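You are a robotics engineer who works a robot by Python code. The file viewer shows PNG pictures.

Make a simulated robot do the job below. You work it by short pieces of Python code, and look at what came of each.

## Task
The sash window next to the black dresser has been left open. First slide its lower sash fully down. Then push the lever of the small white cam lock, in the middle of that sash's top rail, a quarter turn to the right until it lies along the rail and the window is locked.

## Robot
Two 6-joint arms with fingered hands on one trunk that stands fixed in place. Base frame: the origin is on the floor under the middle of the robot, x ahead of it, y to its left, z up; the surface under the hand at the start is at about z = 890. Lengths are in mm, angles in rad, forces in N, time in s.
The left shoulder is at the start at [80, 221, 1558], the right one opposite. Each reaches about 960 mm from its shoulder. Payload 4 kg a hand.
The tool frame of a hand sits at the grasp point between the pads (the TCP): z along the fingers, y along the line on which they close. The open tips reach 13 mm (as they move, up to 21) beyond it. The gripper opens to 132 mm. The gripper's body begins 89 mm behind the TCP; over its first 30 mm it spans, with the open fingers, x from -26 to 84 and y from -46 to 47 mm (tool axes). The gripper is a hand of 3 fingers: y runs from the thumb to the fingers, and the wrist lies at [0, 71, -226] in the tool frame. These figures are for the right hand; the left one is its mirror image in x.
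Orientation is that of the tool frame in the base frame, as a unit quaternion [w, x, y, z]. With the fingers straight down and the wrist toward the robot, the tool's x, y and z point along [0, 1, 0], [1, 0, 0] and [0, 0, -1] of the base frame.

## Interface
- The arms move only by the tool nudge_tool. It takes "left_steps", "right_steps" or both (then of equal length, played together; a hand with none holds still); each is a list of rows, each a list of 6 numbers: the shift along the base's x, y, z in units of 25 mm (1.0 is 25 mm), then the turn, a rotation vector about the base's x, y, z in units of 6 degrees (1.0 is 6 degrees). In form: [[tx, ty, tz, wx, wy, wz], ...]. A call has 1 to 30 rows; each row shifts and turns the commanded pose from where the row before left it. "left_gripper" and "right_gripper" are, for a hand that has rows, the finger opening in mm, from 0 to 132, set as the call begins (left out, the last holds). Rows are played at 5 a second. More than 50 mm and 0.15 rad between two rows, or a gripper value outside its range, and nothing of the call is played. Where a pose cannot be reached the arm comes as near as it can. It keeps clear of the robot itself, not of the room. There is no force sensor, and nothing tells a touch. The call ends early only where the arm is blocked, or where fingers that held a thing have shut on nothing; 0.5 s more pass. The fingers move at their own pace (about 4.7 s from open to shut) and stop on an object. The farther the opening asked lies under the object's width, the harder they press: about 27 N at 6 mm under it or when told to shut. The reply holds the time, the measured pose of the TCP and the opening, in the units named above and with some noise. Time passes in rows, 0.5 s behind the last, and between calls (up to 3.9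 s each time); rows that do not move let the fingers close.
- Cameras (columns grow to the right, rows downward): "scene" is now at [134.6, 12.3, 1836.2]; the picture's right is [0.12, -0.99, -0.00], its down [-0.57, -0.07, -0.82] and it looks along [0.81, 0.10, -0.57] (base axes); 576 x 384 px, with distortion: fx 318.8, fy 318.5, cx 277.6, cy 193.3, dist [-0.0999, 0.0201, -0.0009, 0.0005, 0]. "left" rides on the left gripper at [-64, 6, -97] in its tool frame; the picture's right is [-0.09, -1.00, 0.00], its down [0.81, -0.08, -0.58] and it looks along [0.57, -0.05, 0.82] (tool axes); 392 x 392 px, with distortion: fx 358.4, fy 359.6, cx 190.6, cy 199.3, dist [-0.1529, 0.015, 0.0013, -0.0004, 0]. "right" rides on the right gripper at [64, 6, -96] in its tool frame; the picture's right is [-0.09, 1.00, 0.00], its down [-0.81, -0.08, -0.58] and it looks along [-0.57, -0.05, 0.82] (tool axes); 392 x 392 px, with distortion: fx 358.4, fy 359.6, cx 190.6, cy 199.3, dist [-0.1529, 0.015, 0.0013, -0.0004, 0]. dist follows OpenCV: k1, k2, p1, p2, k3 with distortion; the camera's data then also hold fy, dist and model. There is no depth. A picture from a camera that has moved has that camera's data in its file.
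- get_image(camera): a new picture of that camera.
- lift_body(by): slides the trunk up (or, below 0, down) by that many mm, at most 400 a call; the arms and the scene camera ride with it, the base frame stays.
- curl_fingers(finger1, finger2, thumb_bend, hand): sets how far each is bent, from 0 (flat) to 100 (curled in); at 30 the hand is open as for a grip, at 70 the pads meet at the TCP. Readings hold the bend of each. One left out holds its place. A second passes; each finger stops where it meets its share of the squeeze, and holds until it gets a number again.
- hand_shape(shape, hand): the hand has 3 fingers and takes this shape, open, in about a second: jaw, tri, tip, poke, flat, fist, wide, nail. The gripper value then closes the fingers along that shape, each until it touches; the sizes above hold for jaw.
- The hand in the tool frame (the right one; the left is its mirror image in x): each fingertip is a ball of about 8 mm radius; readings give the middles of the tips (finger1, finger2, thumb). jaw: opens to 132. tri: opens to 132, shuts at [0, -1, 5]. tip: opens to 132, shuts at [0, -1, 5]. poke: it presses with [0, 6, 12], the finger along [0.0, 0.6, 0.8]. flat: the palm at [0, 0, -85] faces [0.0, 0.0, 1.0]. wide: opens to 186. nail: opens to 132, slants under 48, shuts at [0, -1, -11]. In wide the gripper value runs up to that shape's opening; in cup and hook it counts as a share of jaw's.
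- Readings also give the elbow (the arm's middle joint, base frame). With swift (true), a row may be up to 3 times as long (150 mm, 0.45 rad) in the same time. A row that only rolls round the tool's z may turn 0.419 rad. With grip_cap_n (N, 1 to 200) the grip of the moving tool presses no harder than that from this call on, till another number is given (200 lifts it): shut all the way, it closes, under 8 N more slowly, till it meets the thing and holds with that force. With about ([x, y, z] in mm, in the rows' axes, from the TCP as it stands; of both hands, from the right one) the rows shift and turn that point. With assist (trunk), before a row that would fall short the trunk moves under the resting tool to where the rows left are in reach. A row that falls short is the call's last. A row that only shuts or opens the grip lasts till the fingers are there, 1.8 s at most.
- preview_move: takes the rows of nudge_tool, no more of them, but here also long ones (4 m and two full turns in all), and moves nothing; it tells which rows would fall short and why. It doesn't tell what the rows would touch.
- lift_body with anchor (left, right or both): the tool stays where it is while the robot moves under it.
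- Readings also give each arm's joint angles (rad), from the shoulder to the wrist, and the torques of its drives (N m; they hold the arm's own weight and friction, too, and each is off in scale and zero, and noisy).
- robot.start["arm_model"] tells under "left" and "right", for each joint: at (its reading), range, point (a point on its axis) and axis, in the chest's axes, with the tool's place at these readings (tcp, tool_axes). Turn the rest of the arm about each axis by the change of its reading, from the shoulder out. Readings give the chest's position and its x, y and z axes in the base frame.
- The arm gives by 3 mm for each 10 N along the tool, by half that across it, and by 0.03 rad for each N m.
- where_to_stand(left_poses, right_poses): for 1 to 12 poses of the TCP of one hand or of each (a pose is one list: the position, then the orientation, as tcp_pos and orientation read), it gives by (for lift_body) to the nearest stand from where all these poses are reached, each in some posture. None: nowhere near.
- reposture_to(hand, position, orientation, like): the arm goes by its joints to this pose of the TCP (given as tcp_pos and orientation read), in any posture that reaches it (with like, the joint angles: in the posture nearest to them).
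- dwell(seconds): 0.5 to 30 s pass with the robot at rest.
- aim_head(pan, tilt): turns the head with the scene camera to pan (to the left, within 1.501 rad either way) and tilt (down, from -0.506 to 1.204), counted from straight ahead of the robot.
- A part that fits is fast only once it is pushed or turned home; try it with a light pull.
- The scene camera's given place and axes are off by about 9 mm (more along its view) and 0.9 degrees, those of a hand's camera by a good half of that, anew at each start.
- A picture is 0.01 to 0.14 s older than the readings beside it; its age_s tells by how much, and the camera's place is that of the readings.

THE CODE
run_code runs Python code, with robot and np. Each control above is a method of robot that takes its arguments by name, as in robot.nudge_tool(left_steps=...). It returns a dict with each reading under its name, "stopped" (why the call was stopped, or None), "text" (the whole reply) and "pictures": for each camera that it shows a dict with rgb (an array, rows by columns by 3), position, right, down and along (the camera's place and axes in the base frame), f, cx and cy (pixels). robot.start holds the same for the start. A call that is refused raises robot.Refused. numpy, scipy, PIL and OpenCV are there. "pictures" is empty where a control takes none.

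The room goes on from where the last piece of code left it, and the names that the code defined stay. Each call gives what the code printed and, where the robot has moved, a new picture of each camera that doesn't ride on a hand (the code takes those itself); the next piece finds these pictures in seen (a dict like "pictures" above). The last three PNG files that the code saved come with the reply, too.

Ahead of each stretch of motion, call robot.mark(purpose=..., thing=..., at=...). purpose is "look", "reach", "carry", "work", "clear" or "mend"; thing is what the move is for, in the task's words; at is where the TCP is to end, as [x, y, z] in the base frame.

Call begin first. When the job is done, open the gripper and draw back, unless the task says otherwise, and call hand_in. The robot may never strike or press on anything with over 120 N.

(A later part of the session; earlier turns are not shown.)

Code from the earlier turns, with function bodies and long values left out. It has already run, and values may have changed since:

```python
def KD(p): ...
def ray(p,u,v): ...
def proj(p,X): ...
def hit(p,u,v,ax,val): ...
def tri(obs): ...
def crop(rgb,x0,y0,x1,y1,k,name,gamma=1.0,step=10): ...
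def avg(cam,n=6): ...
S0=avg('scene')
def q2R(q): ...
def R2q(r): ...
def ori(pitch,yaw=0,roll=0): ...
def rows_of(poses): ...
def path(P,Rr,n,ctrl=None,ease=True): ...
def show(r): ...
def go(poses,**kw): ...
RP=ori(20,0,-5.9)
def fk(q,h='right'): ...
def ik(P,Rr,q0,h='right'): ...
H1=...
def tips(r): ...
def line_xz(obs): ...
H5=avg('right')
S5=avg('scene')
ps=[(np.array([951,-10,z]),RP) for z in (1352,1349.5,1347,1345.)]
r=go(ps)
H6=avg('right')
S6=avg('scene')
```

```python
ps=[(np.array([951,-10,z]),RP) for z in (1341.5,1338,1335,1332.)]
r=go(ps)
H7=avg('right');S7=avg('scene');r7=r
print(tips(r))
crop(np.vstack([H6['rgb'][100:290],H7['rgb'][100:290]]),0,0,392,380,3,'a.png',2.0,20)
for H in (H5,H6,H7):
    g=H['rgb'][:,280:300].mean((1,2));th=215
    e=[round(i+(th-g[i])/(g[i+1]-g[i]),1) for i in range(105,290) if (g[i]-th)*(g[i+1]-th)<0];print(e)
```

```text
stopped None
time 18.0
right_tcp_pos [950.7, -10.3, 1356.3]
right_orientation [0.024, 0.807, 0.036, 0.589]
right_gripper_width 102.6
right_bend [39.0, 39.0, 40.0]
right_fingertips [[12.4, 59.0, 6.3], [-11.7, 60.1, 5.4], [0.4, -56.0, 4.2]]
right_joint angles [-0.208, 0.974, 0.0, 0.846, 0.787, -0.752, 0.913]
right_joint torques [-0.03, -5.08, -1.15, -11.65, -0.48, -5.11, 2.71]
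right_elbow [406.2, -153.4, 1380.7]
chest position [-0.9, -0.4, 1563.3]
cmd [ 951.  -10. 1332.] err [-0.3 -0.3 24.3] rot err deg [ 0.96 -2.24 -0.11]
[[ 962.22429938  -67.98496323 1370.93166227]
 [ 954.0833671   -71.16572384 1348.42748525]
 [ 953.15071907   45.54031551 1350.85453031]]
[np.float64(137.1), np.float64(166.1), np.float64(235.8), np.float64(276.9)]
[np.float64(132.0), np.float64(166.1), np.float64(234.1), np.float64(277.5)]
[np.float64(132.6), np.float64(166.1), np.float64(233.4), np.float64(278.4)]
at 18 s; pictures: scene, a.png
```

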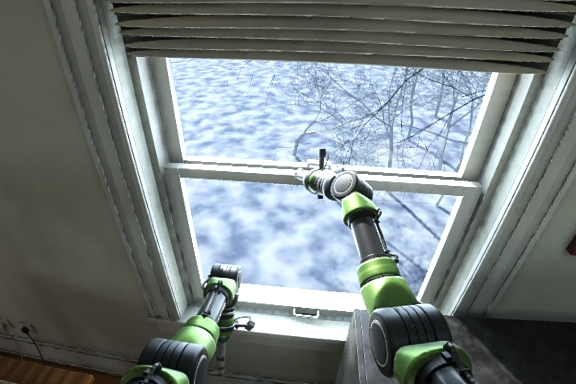

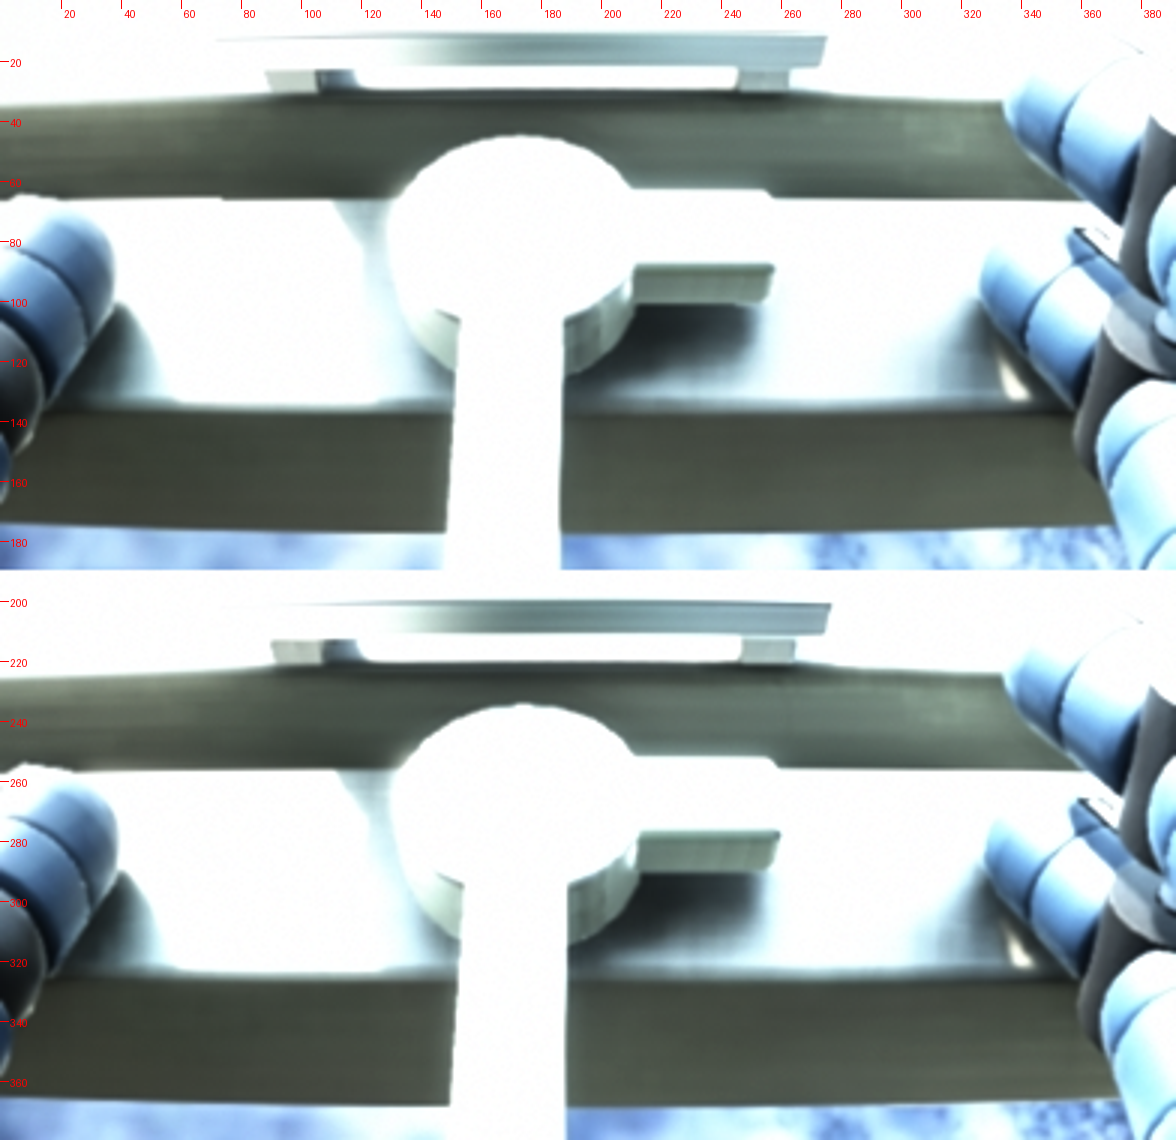

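```python
robot.mark(purpose='reach',thing="lever of the cam lock",at=[905,12,1355])
ps=[(np.array([951,-10,z]),RP) for z in (1342.,1354.,1363.)]
ps+=[(np.array(v,float),RP) for v in ([945,-9,1368],[930,-5,1369],[910,1,1367],[890,7,1363],[875,11,1360],[869,12,1358])]
r=go(ps)
H8=avg('right');r8=r
crop(H8['rgb'],0,0,392,392,2,'a.png',2.0,20)
r=robot.hand_shape(shape='poke',hand='right');show(r);r9=r
H9=avg('right');S9=avg('scene')
print(tips(r),proj(H9,tips(r)))
crop(H9['rgb'],0,0,392,392,3,'b.png',2.0,20)
```

```text
stopped None
time 20.3
right_tcp_pos [868.1, 10.7, 1357.2]
right_orientation [0.03, 0.819, 0.042, 0.572]
right_gripper_width 106.8
right_bend [38.0, 38.0, 38.0]
right_fingertips [[12.3, 60.0, 6.6], [-12.4, 59.5, 5.7], [-0.4, -60.4, 4.7]]
right_joint angles [-0.274, 0.738, 0.0, 1.344, 0.55, -0.955, 1.223]
right_joint torques [1.48, 21.18, -1.09, 6.75, 0.21, 0.83, -0.11]
right_elbow [350.7, -146.2, 1309.3]
chest position [5.7, 0.1, 1562.8]
cmd [ 869.   12. 1358.] err [-0.9 -1.3 -0.8] rot err deg [-0.04  0.13 -0.05]
stopped None
time 21.9
right_tcp_pos [869.5, 11.5, 1356.0]
right_orientation [0.03, 0.819, 0.042, 0.572]
right_gripper_width 0.0
right_bend [74.0, 74.0, 77.0]
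right_fingertips [[12.6, 13.9, -19.9], [-11.3, 13.9, -19.9], [-0.1, 25.7, -12.5]]
right_joint angles [-0.274, 0.735, 0.0, 1.346, 0.55, -0.955, 1.222]
right_joint torques [2.08, 21.85, -1.11, 5.63, 0.38, 0.84, -0.19]
right_elbow [347.8, -140.9, 1307.5]
chest position [6.0, 0.2, 1562.7]
cmd [ 869.   12. 1358.] err [ 0.5 -0.5 -2. ] rot err deg [-0.04  0.13 -0.05]
[[ 8.55610684e+02 -1.00579747e+00  1.37596677e+03]
 [ 8.47424829e+02 -3.46876992e+00  1.35364782e+03]
 [ 8.58615191e+02 -1.40598174e+01  1.36270572e+03]] [[229.55072791 190.52860297]
 [231.69217978 256.19707394]
 [267.7744575  208.94947156]]
at 22 s; pictures: scene, a.png, b.png
```

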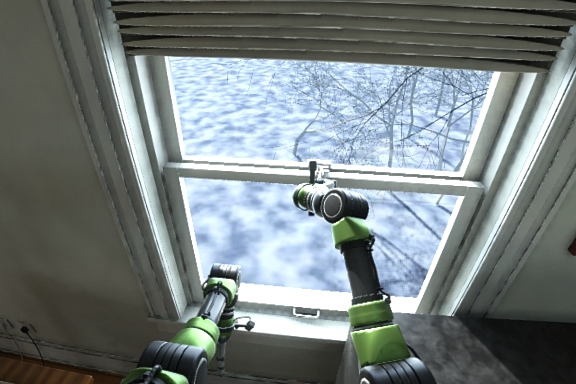

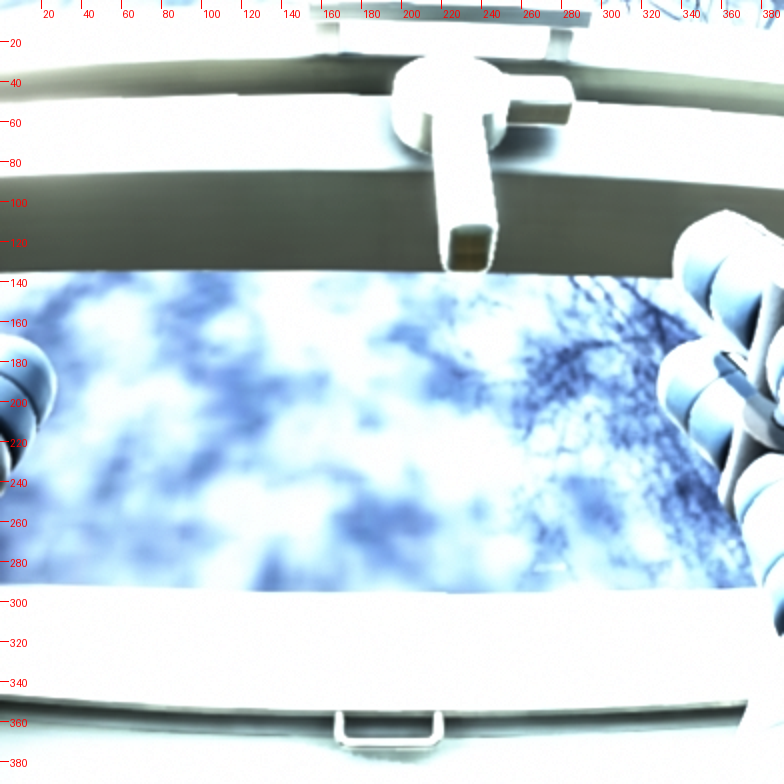

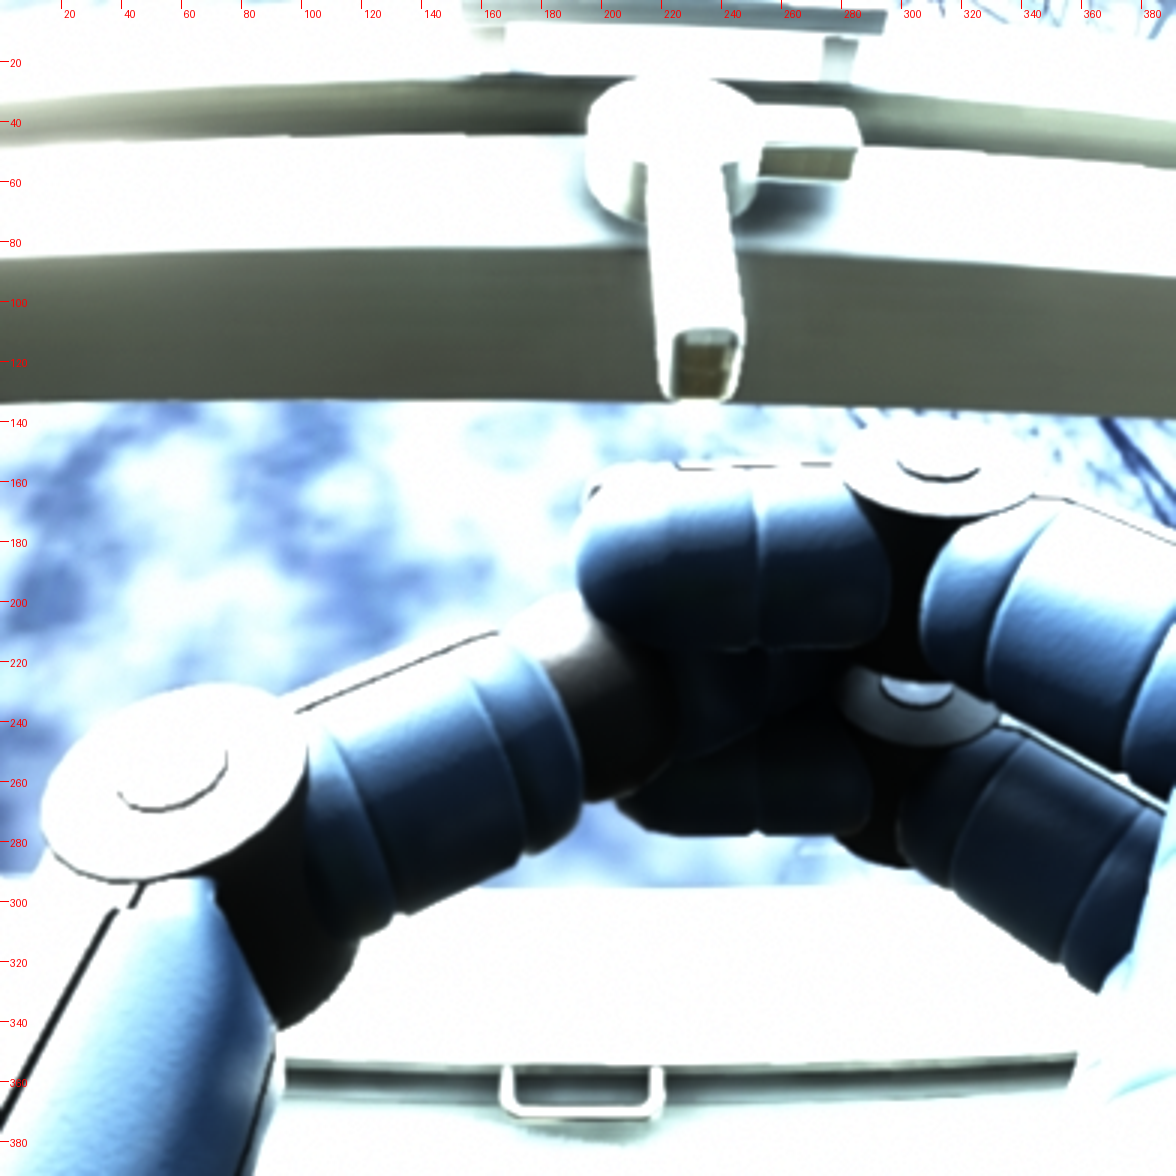

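```python
r=robot.get_image(camera='right');print(r['text'])
print(r9['text'])
crop(r['pictures']['right']['rgb'],0,0,392,392,2,'a.png',0.8,20)
for n_,a,b in [('tongue end top',(258,187.7),(286,51)),('tongue end bot',(256,200),(284,61.5)),('lever end bot',(168,353),(233.5,135))]:
    X,e=tri([(H6,*a),(H8,*b)]);print(n_,X.round(1),e)
print('front top',line_xz([(H6,300,237),(H8,310,87.5)]),'back',line_xz([(H6,280,166),(H8,300,51)]),'upper',line_xz([(H6,290,132),(H8,310,32.5)]))
crop(H6['rgb'],130,310,210,370,8,'b.png',2,10)
crop(H8['rgb'],180,0,300,150,7,'c.png',2.5,10)
```

```text
taken
time: 21.9
left_tcp_pos: [600.9, 220.6, 944.4]
left_orientation: [-0.001, 0.707, 0.707, 0.0]
left_gripper_width: 131.9
left_shape: jaw
left_bend: [30.0, 30.0, 30.0]
left_fingertips: [[-11.8, 74.4, 4.6], [12.0, 73.8, 4.3], [0.4, -74.7, 4.0]]
left_joint angles: [0.0, 0.682, 0.0, 0.632, 0.0, -2.012, 0.0]
left_joint torques: [3.0, 16.74, 0.39, 2.78, 0.32, -0.13, -0.15]
left_elbow: [345.4, 220.1, 1290.4]
right_tcp_pos: [869.5, 11.5, 1356.0]
right_orientation: [0.03, 0.819, 0.042, 0.572]
right_gripper_width: 0.0
right_shape: poke
right_bend: [74.0, 74.0, 77.0]
right_fingertips: [[12.6, 13.9, -19.9], [-11.3, 13.9, -19.9], [-0.1, 25.7, -12.5]]
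right_joint angles: [-0.274, 0.735, 0.0, 1.346, 0.55, -0.955, 1.222]
right_joint torques: [2.08, 21.85, -1.11, 5.63, 0.38, 0.84, -0.19]
right_elbow: [347.8, -140.9, 1307.5]
trunk travel left (down, up): [-811.0, 29.0]
chest position: [6.0, 0.2, 1562.7]
chest axes: [[1.0, 0.0, -0.0037], [0.0, 1.0, -0.0005], [0.0037, 0.0005, 1.0]]
head pan, tilt: [0.126, 0.604]
tongue end top [ 951.5  -34.5 1357.2] [0.5, 0.5]
tongue end bot [ 950.2  -34.3 1352.1] [0.6, 0.6]
lever end bot [ 900.8   -6.1 1350.7] [0.6, 0.6]
front top [ 939.1 1345.8] back [ 971.1 1345.4] upper [ 988.7 1347.1]
at 22 s; pictures: a.png, b.png, c.png
```

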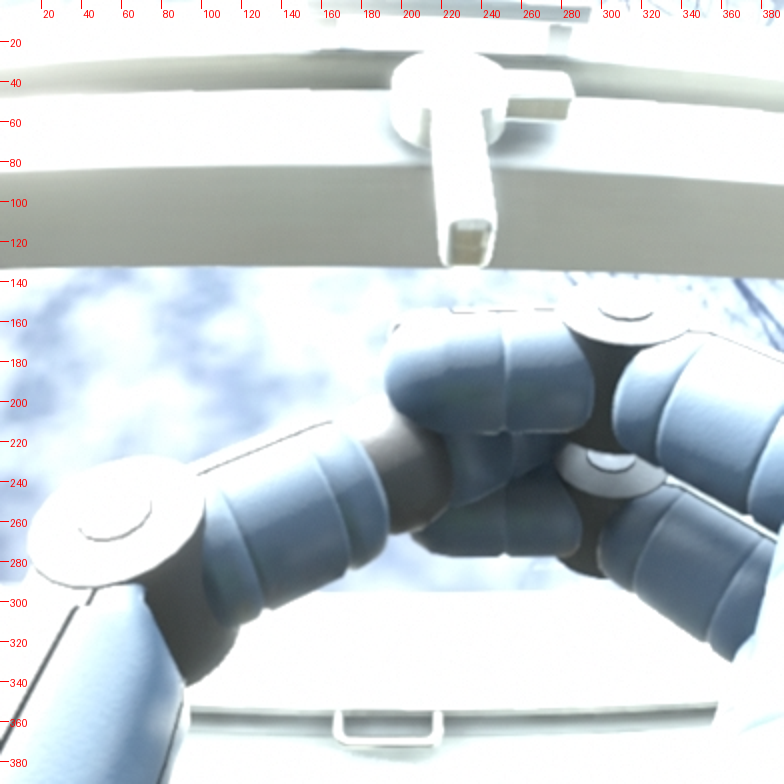

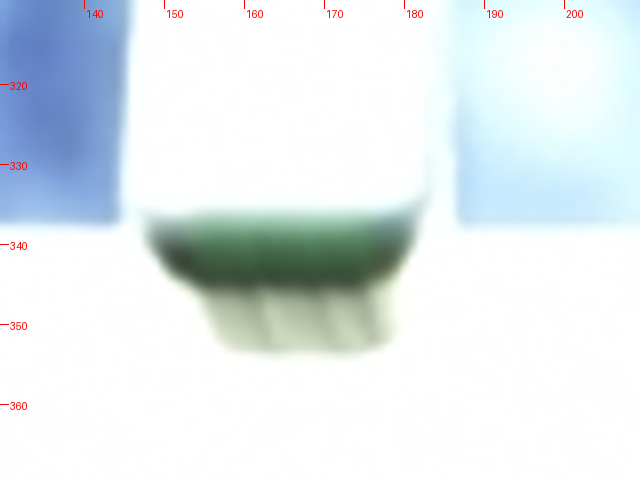

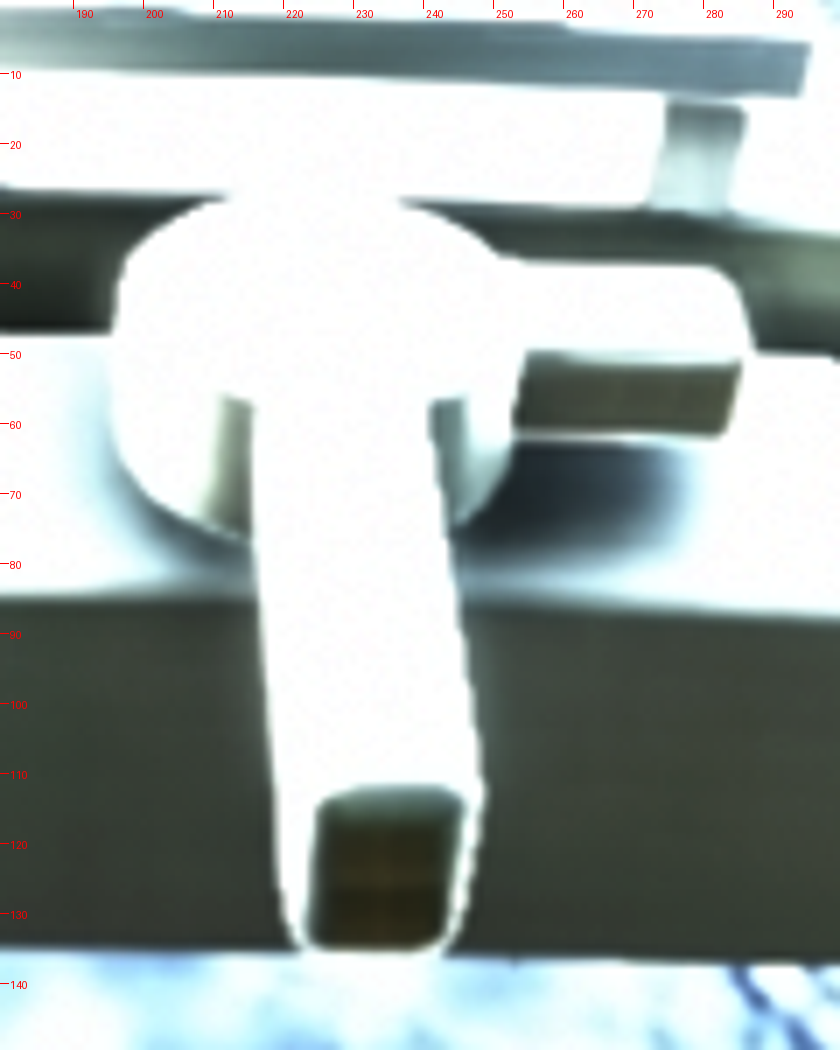

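```python
r=robot.curl_fingers(thumb_bend=62,hand='right');show(r);r10=r
H10=avg('right')
print(tips(r),proj(H10,tips(r)))
crop(H10['rgb'],0,0,392,392,3,'b.png',1.5,20)
```

```text
stopped None
time 22.8
right_tcp_pos [869.5, 11.5, 1356.0]
right_orientation [0.03, 0.819, 0.042, 0.572]
right_gripper_width 1.5
right_bend [76.0, 76.0, 92.0]
right_fingertips [[12.5, 11.8, -23.9], [-11.5, 13.1, -22.5], [0.5, 22.7, -17.3]]
right_joint angles [-0.274, 0.735, 0.0, 1.346, 0.55, -0.955, 1.222]
right_joint torques [1.99, 21.4, -0.95, 6.2, 0.34, 0.83, -0.2]
right_elbow [347.8, -140.9, 1307.5]
chest position [6.0, 0.2, 1562.7]
cmd [ 869.   12. 1358.] err [ 0.5 -0.5 -2. ] rot err deg [-0.04  0.13 -0.05]
[[ 8.51748542e+02  1.07708056e+00  1.37704634e+03]
 [ 8.44887665e+02 -2.69080290e+00  1.35427835e+03]
 [ 8.54210684e+02 -1.10087213e+01  1.36462695e+03]] [[222.74467353 200.63735112]
 [229.8327069  263.37619987]
 [260.44129272 218.39763727]]
at 23 s; pictures: scene, b.png
```

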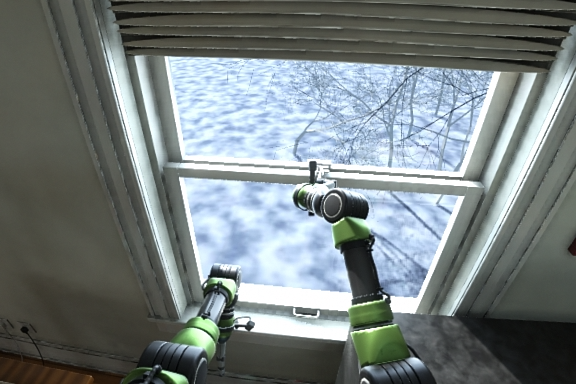

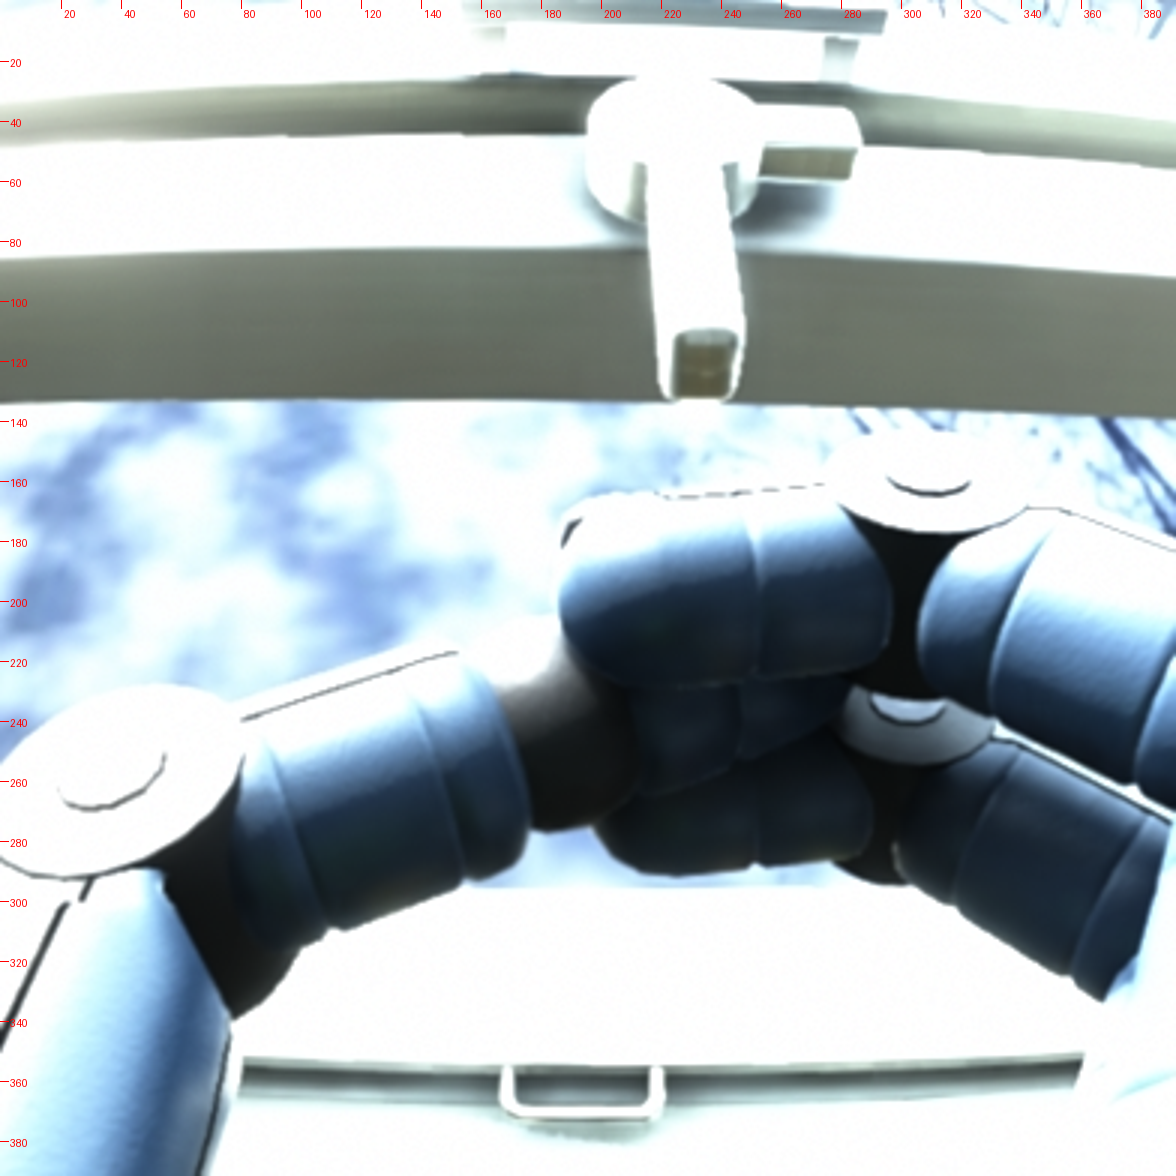

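```python
print(r10['text'][:300])
r=robot.get_image(camera='right');show(r);print(r['right_shape'])
crop(r['pictures']['right']['rgb'],0,100,392,392,3,'a.png',0.6,20)
```

```text
time: 22.8
left_tcp_pos: [600.8, 220.6, 944.4]
left_orientation: [-0.001, 0.707, 0.707, 0.0]
left_gripper_width: 131.9
left_shape: jaw
left_bend: [30.0, 30.0, 30.0]
left_fingertips: [[-11.8, 74.4, 4.6], [12.0, 73.8, 4.3], [0.4, -74.7, 4.0]]
left_joint angles: [0.0, 0.682, 0.0, 0.632, 0.0, -2.012, 0.
stopped None
time None
right_tcp_pos None
right_orientation None
right_gripper_width None
right_bend None
right_fingertips None
right_joint angles None
right_joint torques None
right_elbow None
chest position None
Traceback (most recent call last):
  File "code21", line 3, in <module>
    r=robot.get_image(camera='right');show(r);print(r['right_shape'])
                                      ~~~~^^^
  File "code5", line 26, in show
    print('cmd',cmd['p'].round(1),'err',(np.array(r['right_tcp_pos'])-cmd['p']).round(1),'rot err deg',np.degrees((q2R(r['right_orientation'])*cmd['R'].inv()).as_rotvec()).round(2))
                                                  ~^^^^^^^^^^^^^^^^^
KeyError: 'right_tcp_pos'
at 23 s; pictures: none, as the robot has not moved
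```

```python
print(r['text'],r.keys())
crop(r['pictures']['right']['rgb'],0,100,392,392,3,'a.png',0.6,20)
```

```text
taken dict_keys(['stopped', 'text', 'taken', 'pictures'])
at 23 s; pictures: a.png
```

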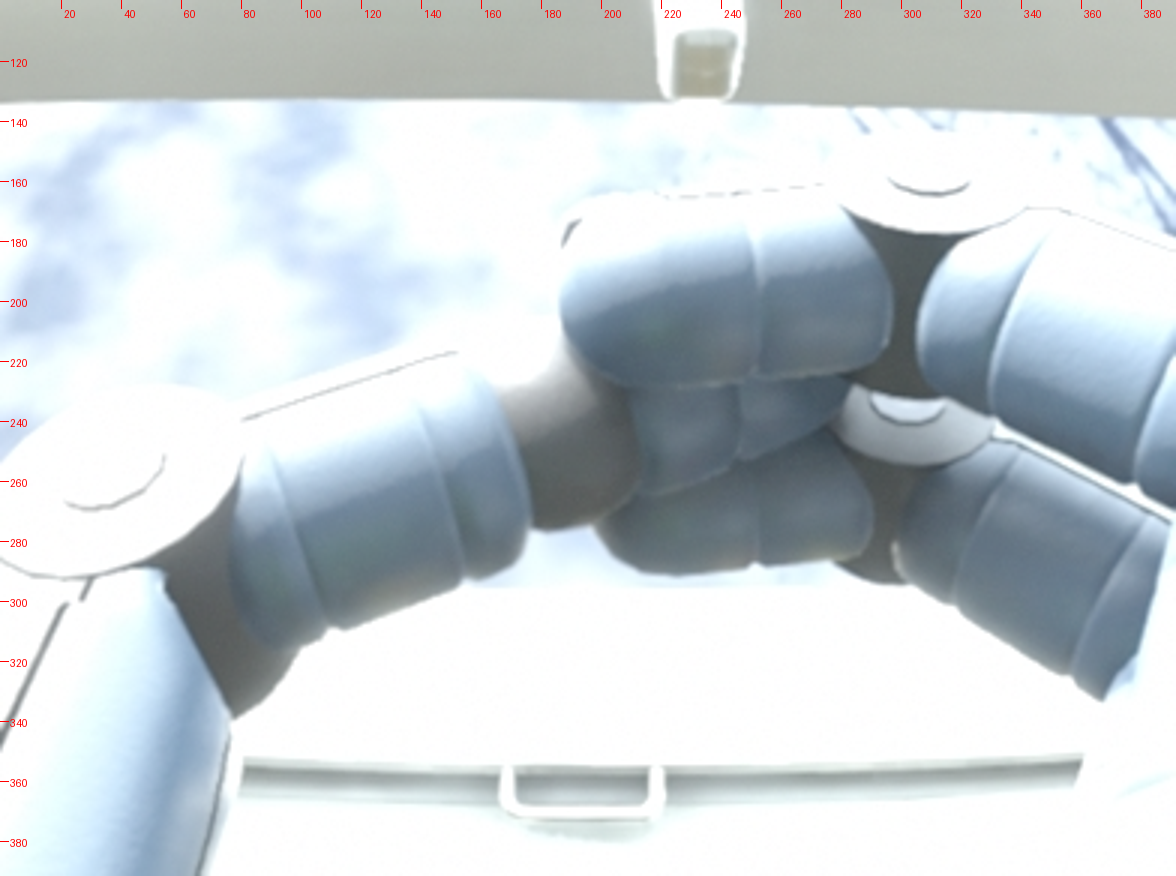

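```python
r=robot.dwell(seconds=1.0);show(r);r11=r
H11=avg('right')
print(tips(r),proj(H11,tips(r)))
crop(H11['rgb'],0,0,392,392,3,'b.png',1.5,20)
```

```text
stopped None
time 23.8
right_tcp_pos [869.5, 11.5, 1356.0]
right_orientation [0.03, 0.819, 0.042, 0.572]
right_gripper_width 1.5
right_bend [76.0, 76.0, 92.0]
right_fingertips [[12.5, 11.8, -23.9], [-11.5, 13.1, -22.5], [0.3, 22.5, -17.2]]
right_joint angles [-0.274, 0.735, 0.0, 1.346, 0.55, -0.955, 1.222]
right_joint torques [1.88, 21.52, -1.23, 5.67, 0.34, 0.81, -0.12]
right_elbow [347.8, -140.9, 1307.5]
chest position [6.0, 0.2, 1562.7]
cmd [ 869.   12. 1358.] err [ 0.5 -0.5 -2. ] rot err deg [-0.04  0.13 -0.05]
[[ 8.51748542e+02  1.07708056e+00  1.37704634e+03]
 [ 8.44887665e+02 -2.69080290e+00  1.35427835e+03]
 [ 8.54229181e+02 -1.08305060e+01  1.36438633e+03]] [[222.74466969 200.60775749]
 [229.8329003  263.34349434]
 [259.68185199 218.74734542]]
at 24 s; pictures: scene, b.png
```

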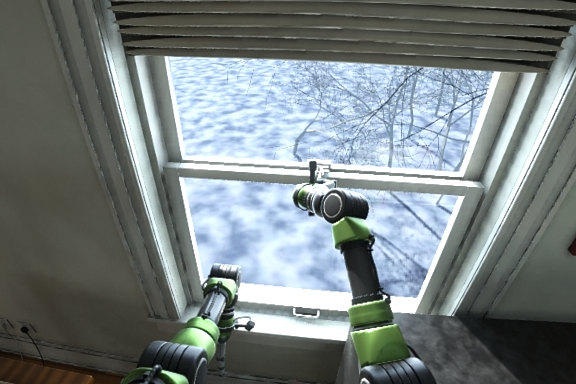

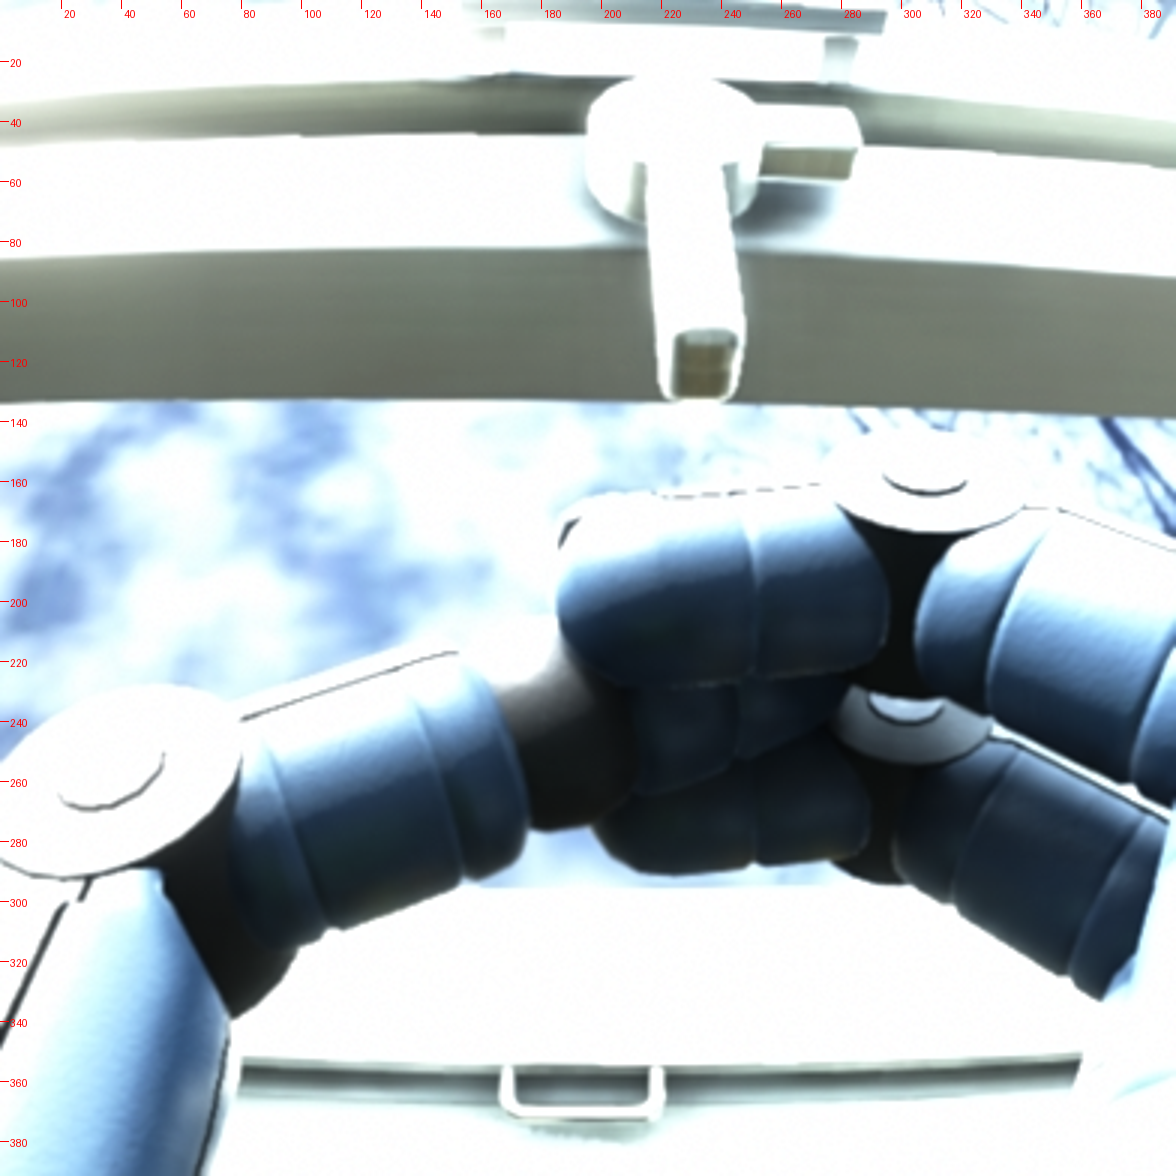

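```python
robot.mark(purpose='mend',thing="thumb for the lever of the cam lock",at=[869,12,1357])
r=robot.curl_fingers(finger1=42,finger2=42,thumb_bend=60,hand='right');show(r);r12=r
H12=avg('right')
print(tips(r),proj(H12,tips(r)))
crop(H12['rgb'],0,0,392,392,3,'b.png',2,20)
```

```text
stopped None
time 25.0
right_tcp_pos [869.5, 11.5, 1356.0]
right_orientation [0.03, 0.819, 0.042, 0.572]
right_gripper_width 0.0
right_bend [74.0, 74.0, 87.0]
right_fingertips [[11.7, 10.5, -14.6], [-11.6, 10.8, -15.9], [-0.1, 16.5, -11.6]]
right_joint angles [-0.274, 0.735, 0.0, 1.346, 0.55, -0.955, 1.222]
right_joint torques [2.13, 21.95, -0.94, 6.2, 0.32, 0.91, -0.16]
right_elbow [347.8, -140.9, 1307.5]
chest position [6.0, 0.2, 1562.7]
cmd [ 869.   12. 1358.] err [ 0.5 -0.5 -2. ] rot err deg [-0.04  0.13 -0.05]
[[ 8.60161370e+02  2.27756636e+00  1.37297164e+03]
 [ 8.50970804e+02 -4.20557980e-01  1.35168964e+03]
 [ 8.59143200e+02 -4.90978734e+00  1.36150233e+03]] [[215.7297951  183.54025416]
 [220.68641233 248.72751314]
 [237.00712951 209.54898365]]
at 25 s; pictures: scene, b.png
```

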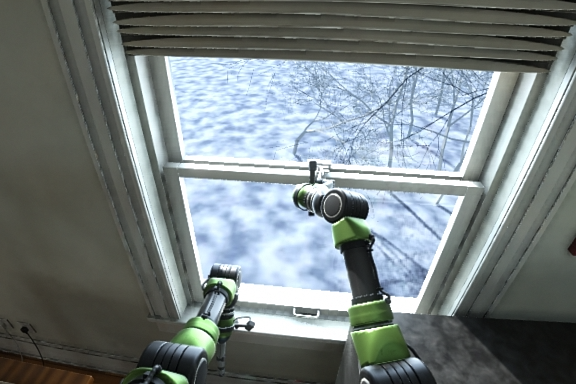

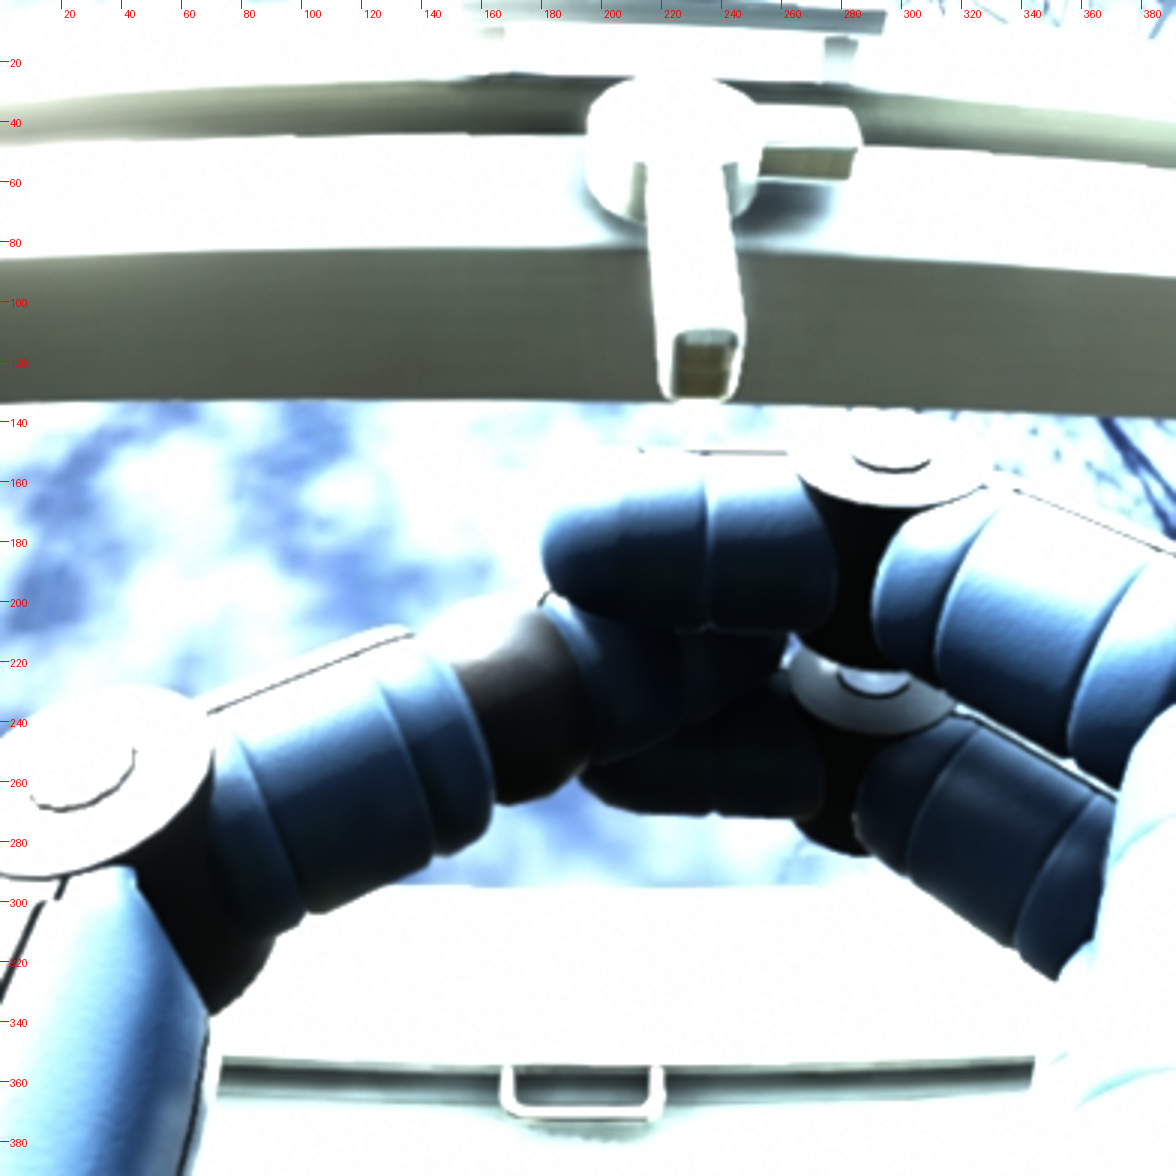

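```python
r=robot.hand_shape(shape='jaw',hand='right');show(r);r13=r
H13=avg('right')
print(tips(r),proj(H13,tips(r)))
crop(H13['rgb'],0,0,392,392,3,'b.png',2,20)
```

```text
stopped None
time 25.9
right_tcp_pos [869.5, 11.5, 1356.0]
right_orientation [0.03, 0.819, 0.042, 0.572]
right_gripper_width 131.9
right_bend [30.0, 30.0, 25.0]
right_fingertips [[11.5, 73.8, 5.7], [-12.2, 72.8, 5.2], [0.2, -73.7, 5.3]]
right_joint angles [-0.274, 0.735, 0.0, 1.346, 0.55, -0.955, 1.222]
right_joint torques [1.61, 21.6, -1.09, 6.44, 0.35, 0.84, -0.13]
right_elbow [347.8, -140.9, 1307.5]
chest position [6.0, 0.2, 1562.7]
cmd [ 869.   12. 1358.] err [ 0.5 -0.5 -2. ] rot err deg [-0.04  0.13 -0.05]
[[ 881.33322107  -60.72814126 1371.94523405]
 [ 872.71196931  -62.17528215 1349.88804018]
 [ 872.0052525    84.82239196 1347.2039471 ]] [[399.91129902 137.79955662]
 [383.93990084 196.93038731]
 [-13.33370676 199.04775125]]
at 26 s; pictures: scene, b.png
```

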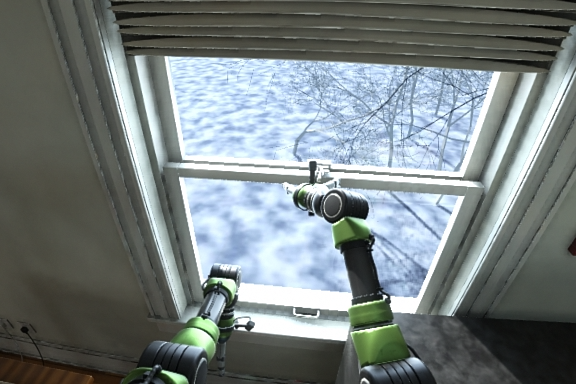

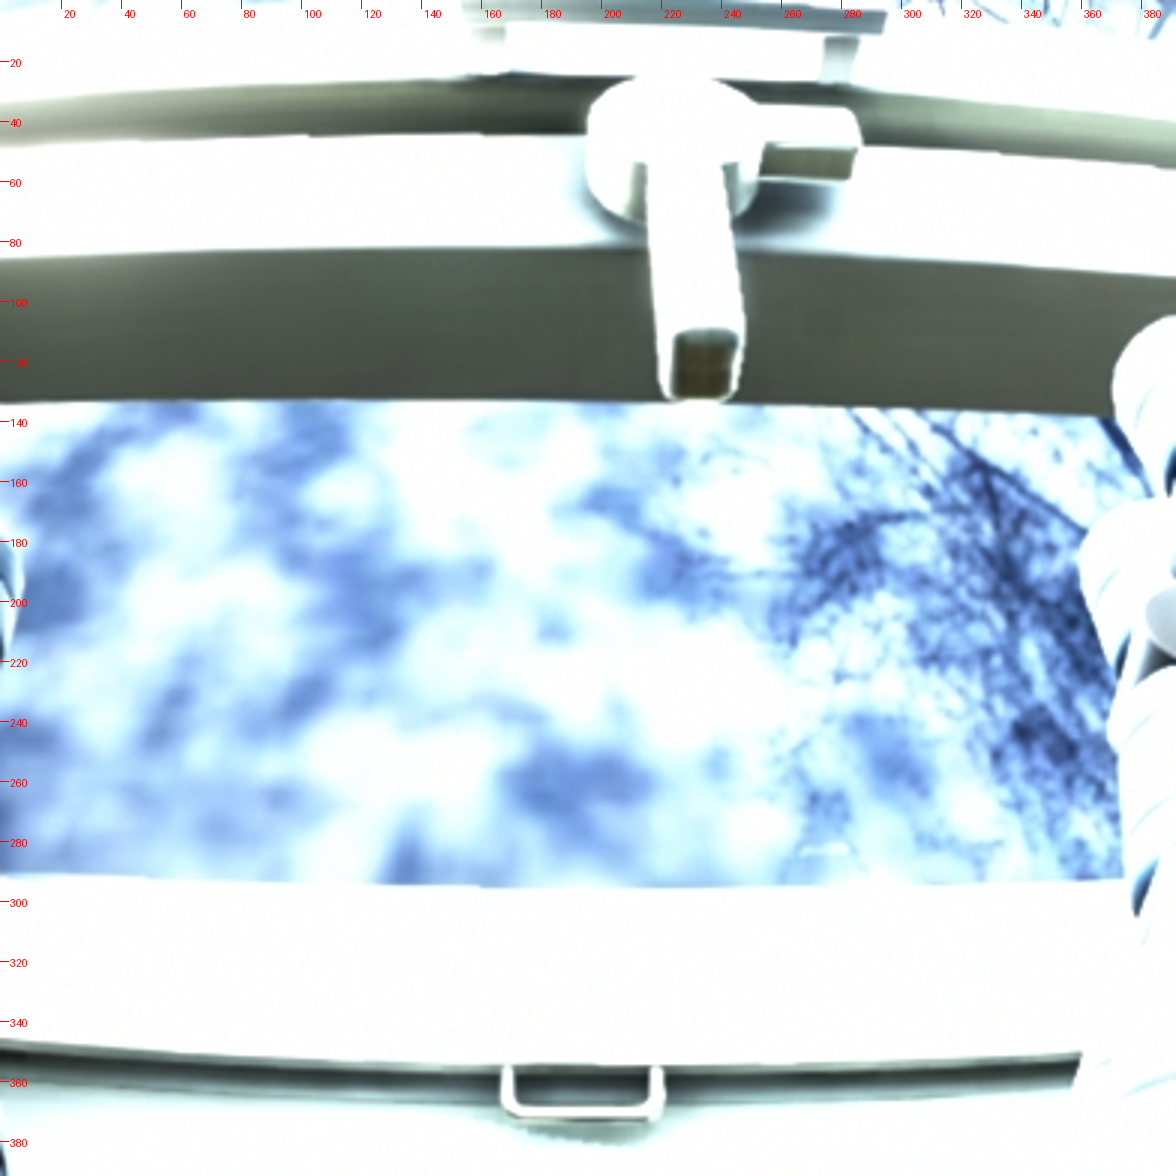

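```python
RL=ori(20,0,-13)
th_t=np.array([0,-44,5.])
def tcp_for(tip): return np.array(tip,float)-RL.apply(th_t)+np.array([0,0.5,1.2])
PIV=np.array([955.5,-10.])
T=tcp_for([911,10,1353]);print(T)
robot.mark(purpose='reach',thing="lever of the cam lock",at=[float(v) for v in T])
r=go(path(T,RL,11,ctrl=[880,T[1]+8,T[2]]),right_gripper=70);r14=r
H14=avg('right')
def cal(H):
    G=dict(H);G['position']=H['position']+4*H['right']+2*H['down']+3.7*H['along'];return G
print(tips(r),proj(cal(H14),tips(r)))
print('lever end bottom pred',proj(cal(H14),[[901,-10,1346.5],[955.5,-10,1358.5]]))
crop(H14['rgb'],0,0,392,392,3,'b.png',2,20)
```

```text
[ 909.68679974  -32.37228285 1365.21103393]
stopped None
time 28.6
right_tcp_pos [909.7, -32.7, 1363.6]
right_orientation [0.064, 0.815, 0.093, 0.569]
right_gripper_width 69.4
right_bend [49.0, 49.0, 49.0]
right_fingertips [[12.3, 41.8, 5.0], [-11.3, 43.0, 4.4], [-0.7, -44.1, 3.8]]
right_joint angles [-0.188, 0.843, 0.0, 1.19, 0.614, -1.026, 1.037]
right_joint torques [2.57, 23.55, -1.45, 5.85, 0.46, 0.78, -0.18]
right_elbow [378.8, -166.0, 1334.8]
chest position [6.7, 0.3, 1561.6]
cmd [ 909.7  -32.4 1365.2] err [ 0.  -0.3 -1.6] rot err deg [0.07 0.17 0.07]
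[[ 921.81180597  -70.6693576  1381.90743127]
 [ 913.42132501  -77.13219007 1360.77471668]
 [ 909.56135705   10.12548047 1352.38844345]] [[305.62647331 123.92108864]
 [303.98242756 188.58925304]
 [ 46.83516785 183.38206858]]
lever end bottom pred [[101.75081602 220.45184232]
 [126.16330149  89.37066737]]
at 29 s; pictures: scene, b.png
```

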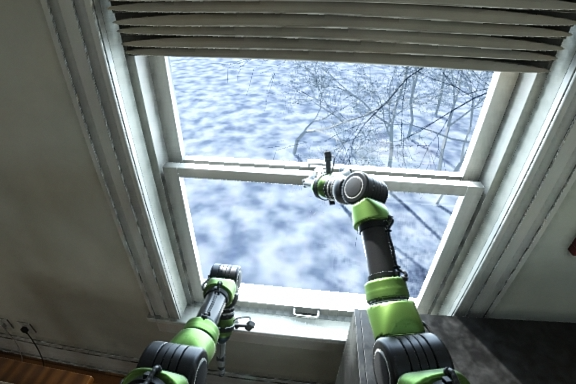

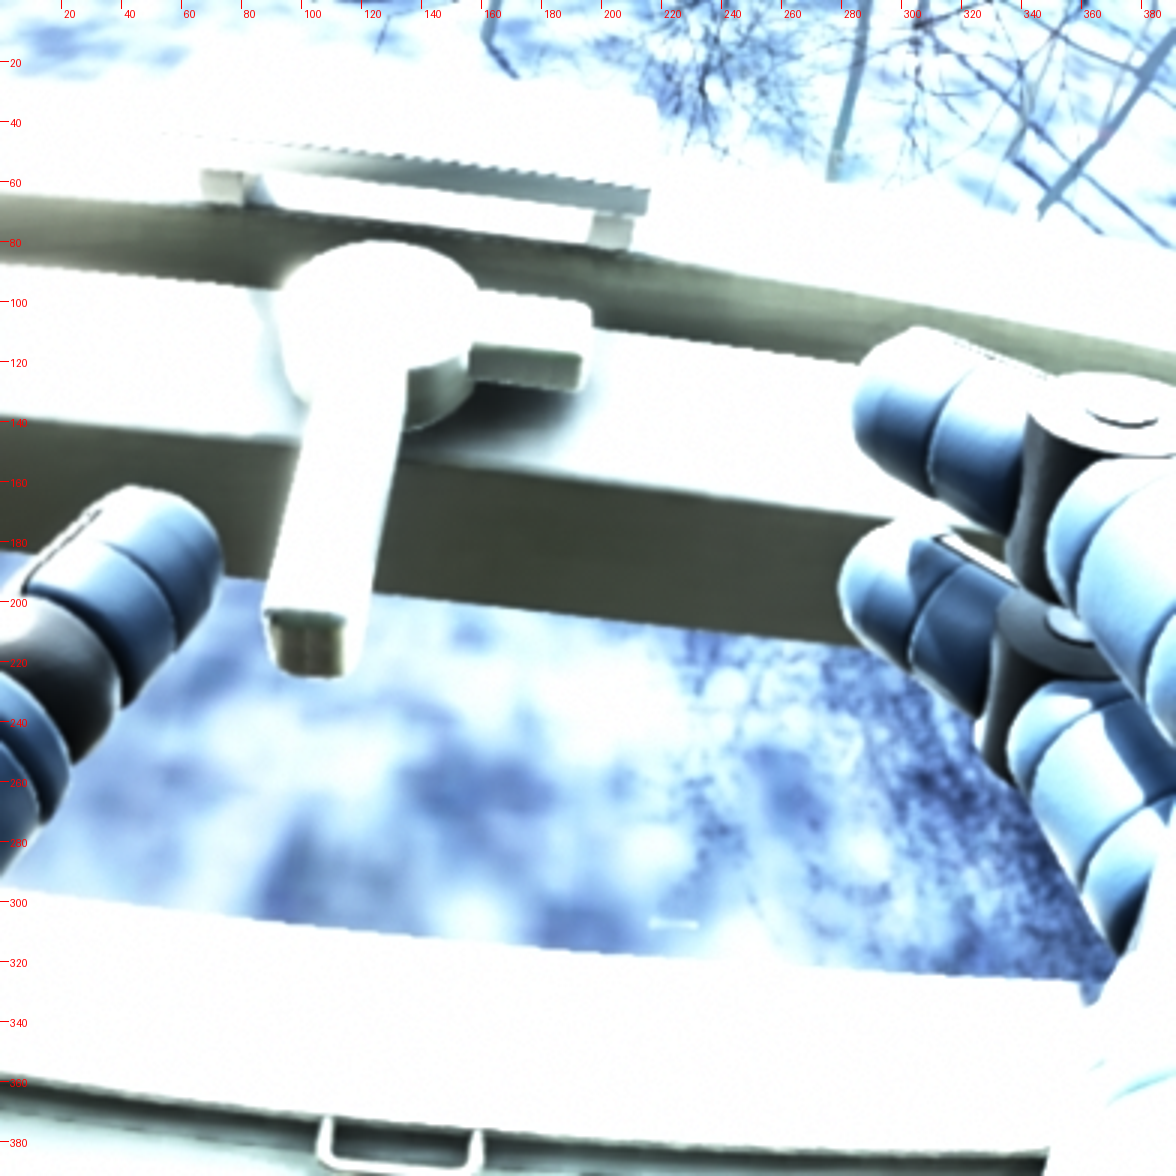

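```python
PIV=np.array([954.5,-10.])
def tip_at(deg,rad=43,z=1353):
    a=np.radians(deg);v=PIV+rad*np.array([-np.cos(a),-np.sin(a)])+13*np.array([-np.sin(a),np.cos(a)]);return [v[0],v[1],z]
robot.mark(purpose='work',thing="lever of the cam lock",at=[float(v) for v in tcp_for(tip_at(90))])
ps=[(tcp_for(tip_at(a)),RL) for a in (-4,2,9,16,23,30,37,44,51,58,65)]
r=go(ps);r15=r
H15=avg('right')
print(tips(r))
crop(H15['rgb'],0,0,392,392,3,'b.png',2.5,20)
```

```text
stopped None
time 31.5
right_tcp_pos [922.2, -86.5, 1365.1]
right_orientation [0.063, 0.815, 0.094, 0.569]
right_gripper_width 68.6
right_bend [49.0, 49.0, 49.0]
right_fingertips [[12.3, 41.8, 5.0], [-11.3, 43.0, 4.4], [0.5, -43.0, 3.4]]
right_joint angles [-0.101, 0.86, 0.0, 1.155, 0.696, -1.063, 0.953]
right_joint torques [2.42, 23.69, -1.05, 6.01, 0.38, 1.04, -0.18]
right_elbow [387.5, -187.4, 1341.1]
chest position [6.5, 0.1, 1561.6]
cmd [ 923.2  -85.8 1365.2] err [-1.  -0.7 -0.1] rot err deg [0.1  0.19 0.23]
[[ 934.42253188 -124.44469934 1383.384953  ]
 [ 926.04331344 -130.92033392 1362.25168881]
 [ 922.05596203  -44.47344421 1355.37591335]]
at 31 s; pictures: scene, b.png
```

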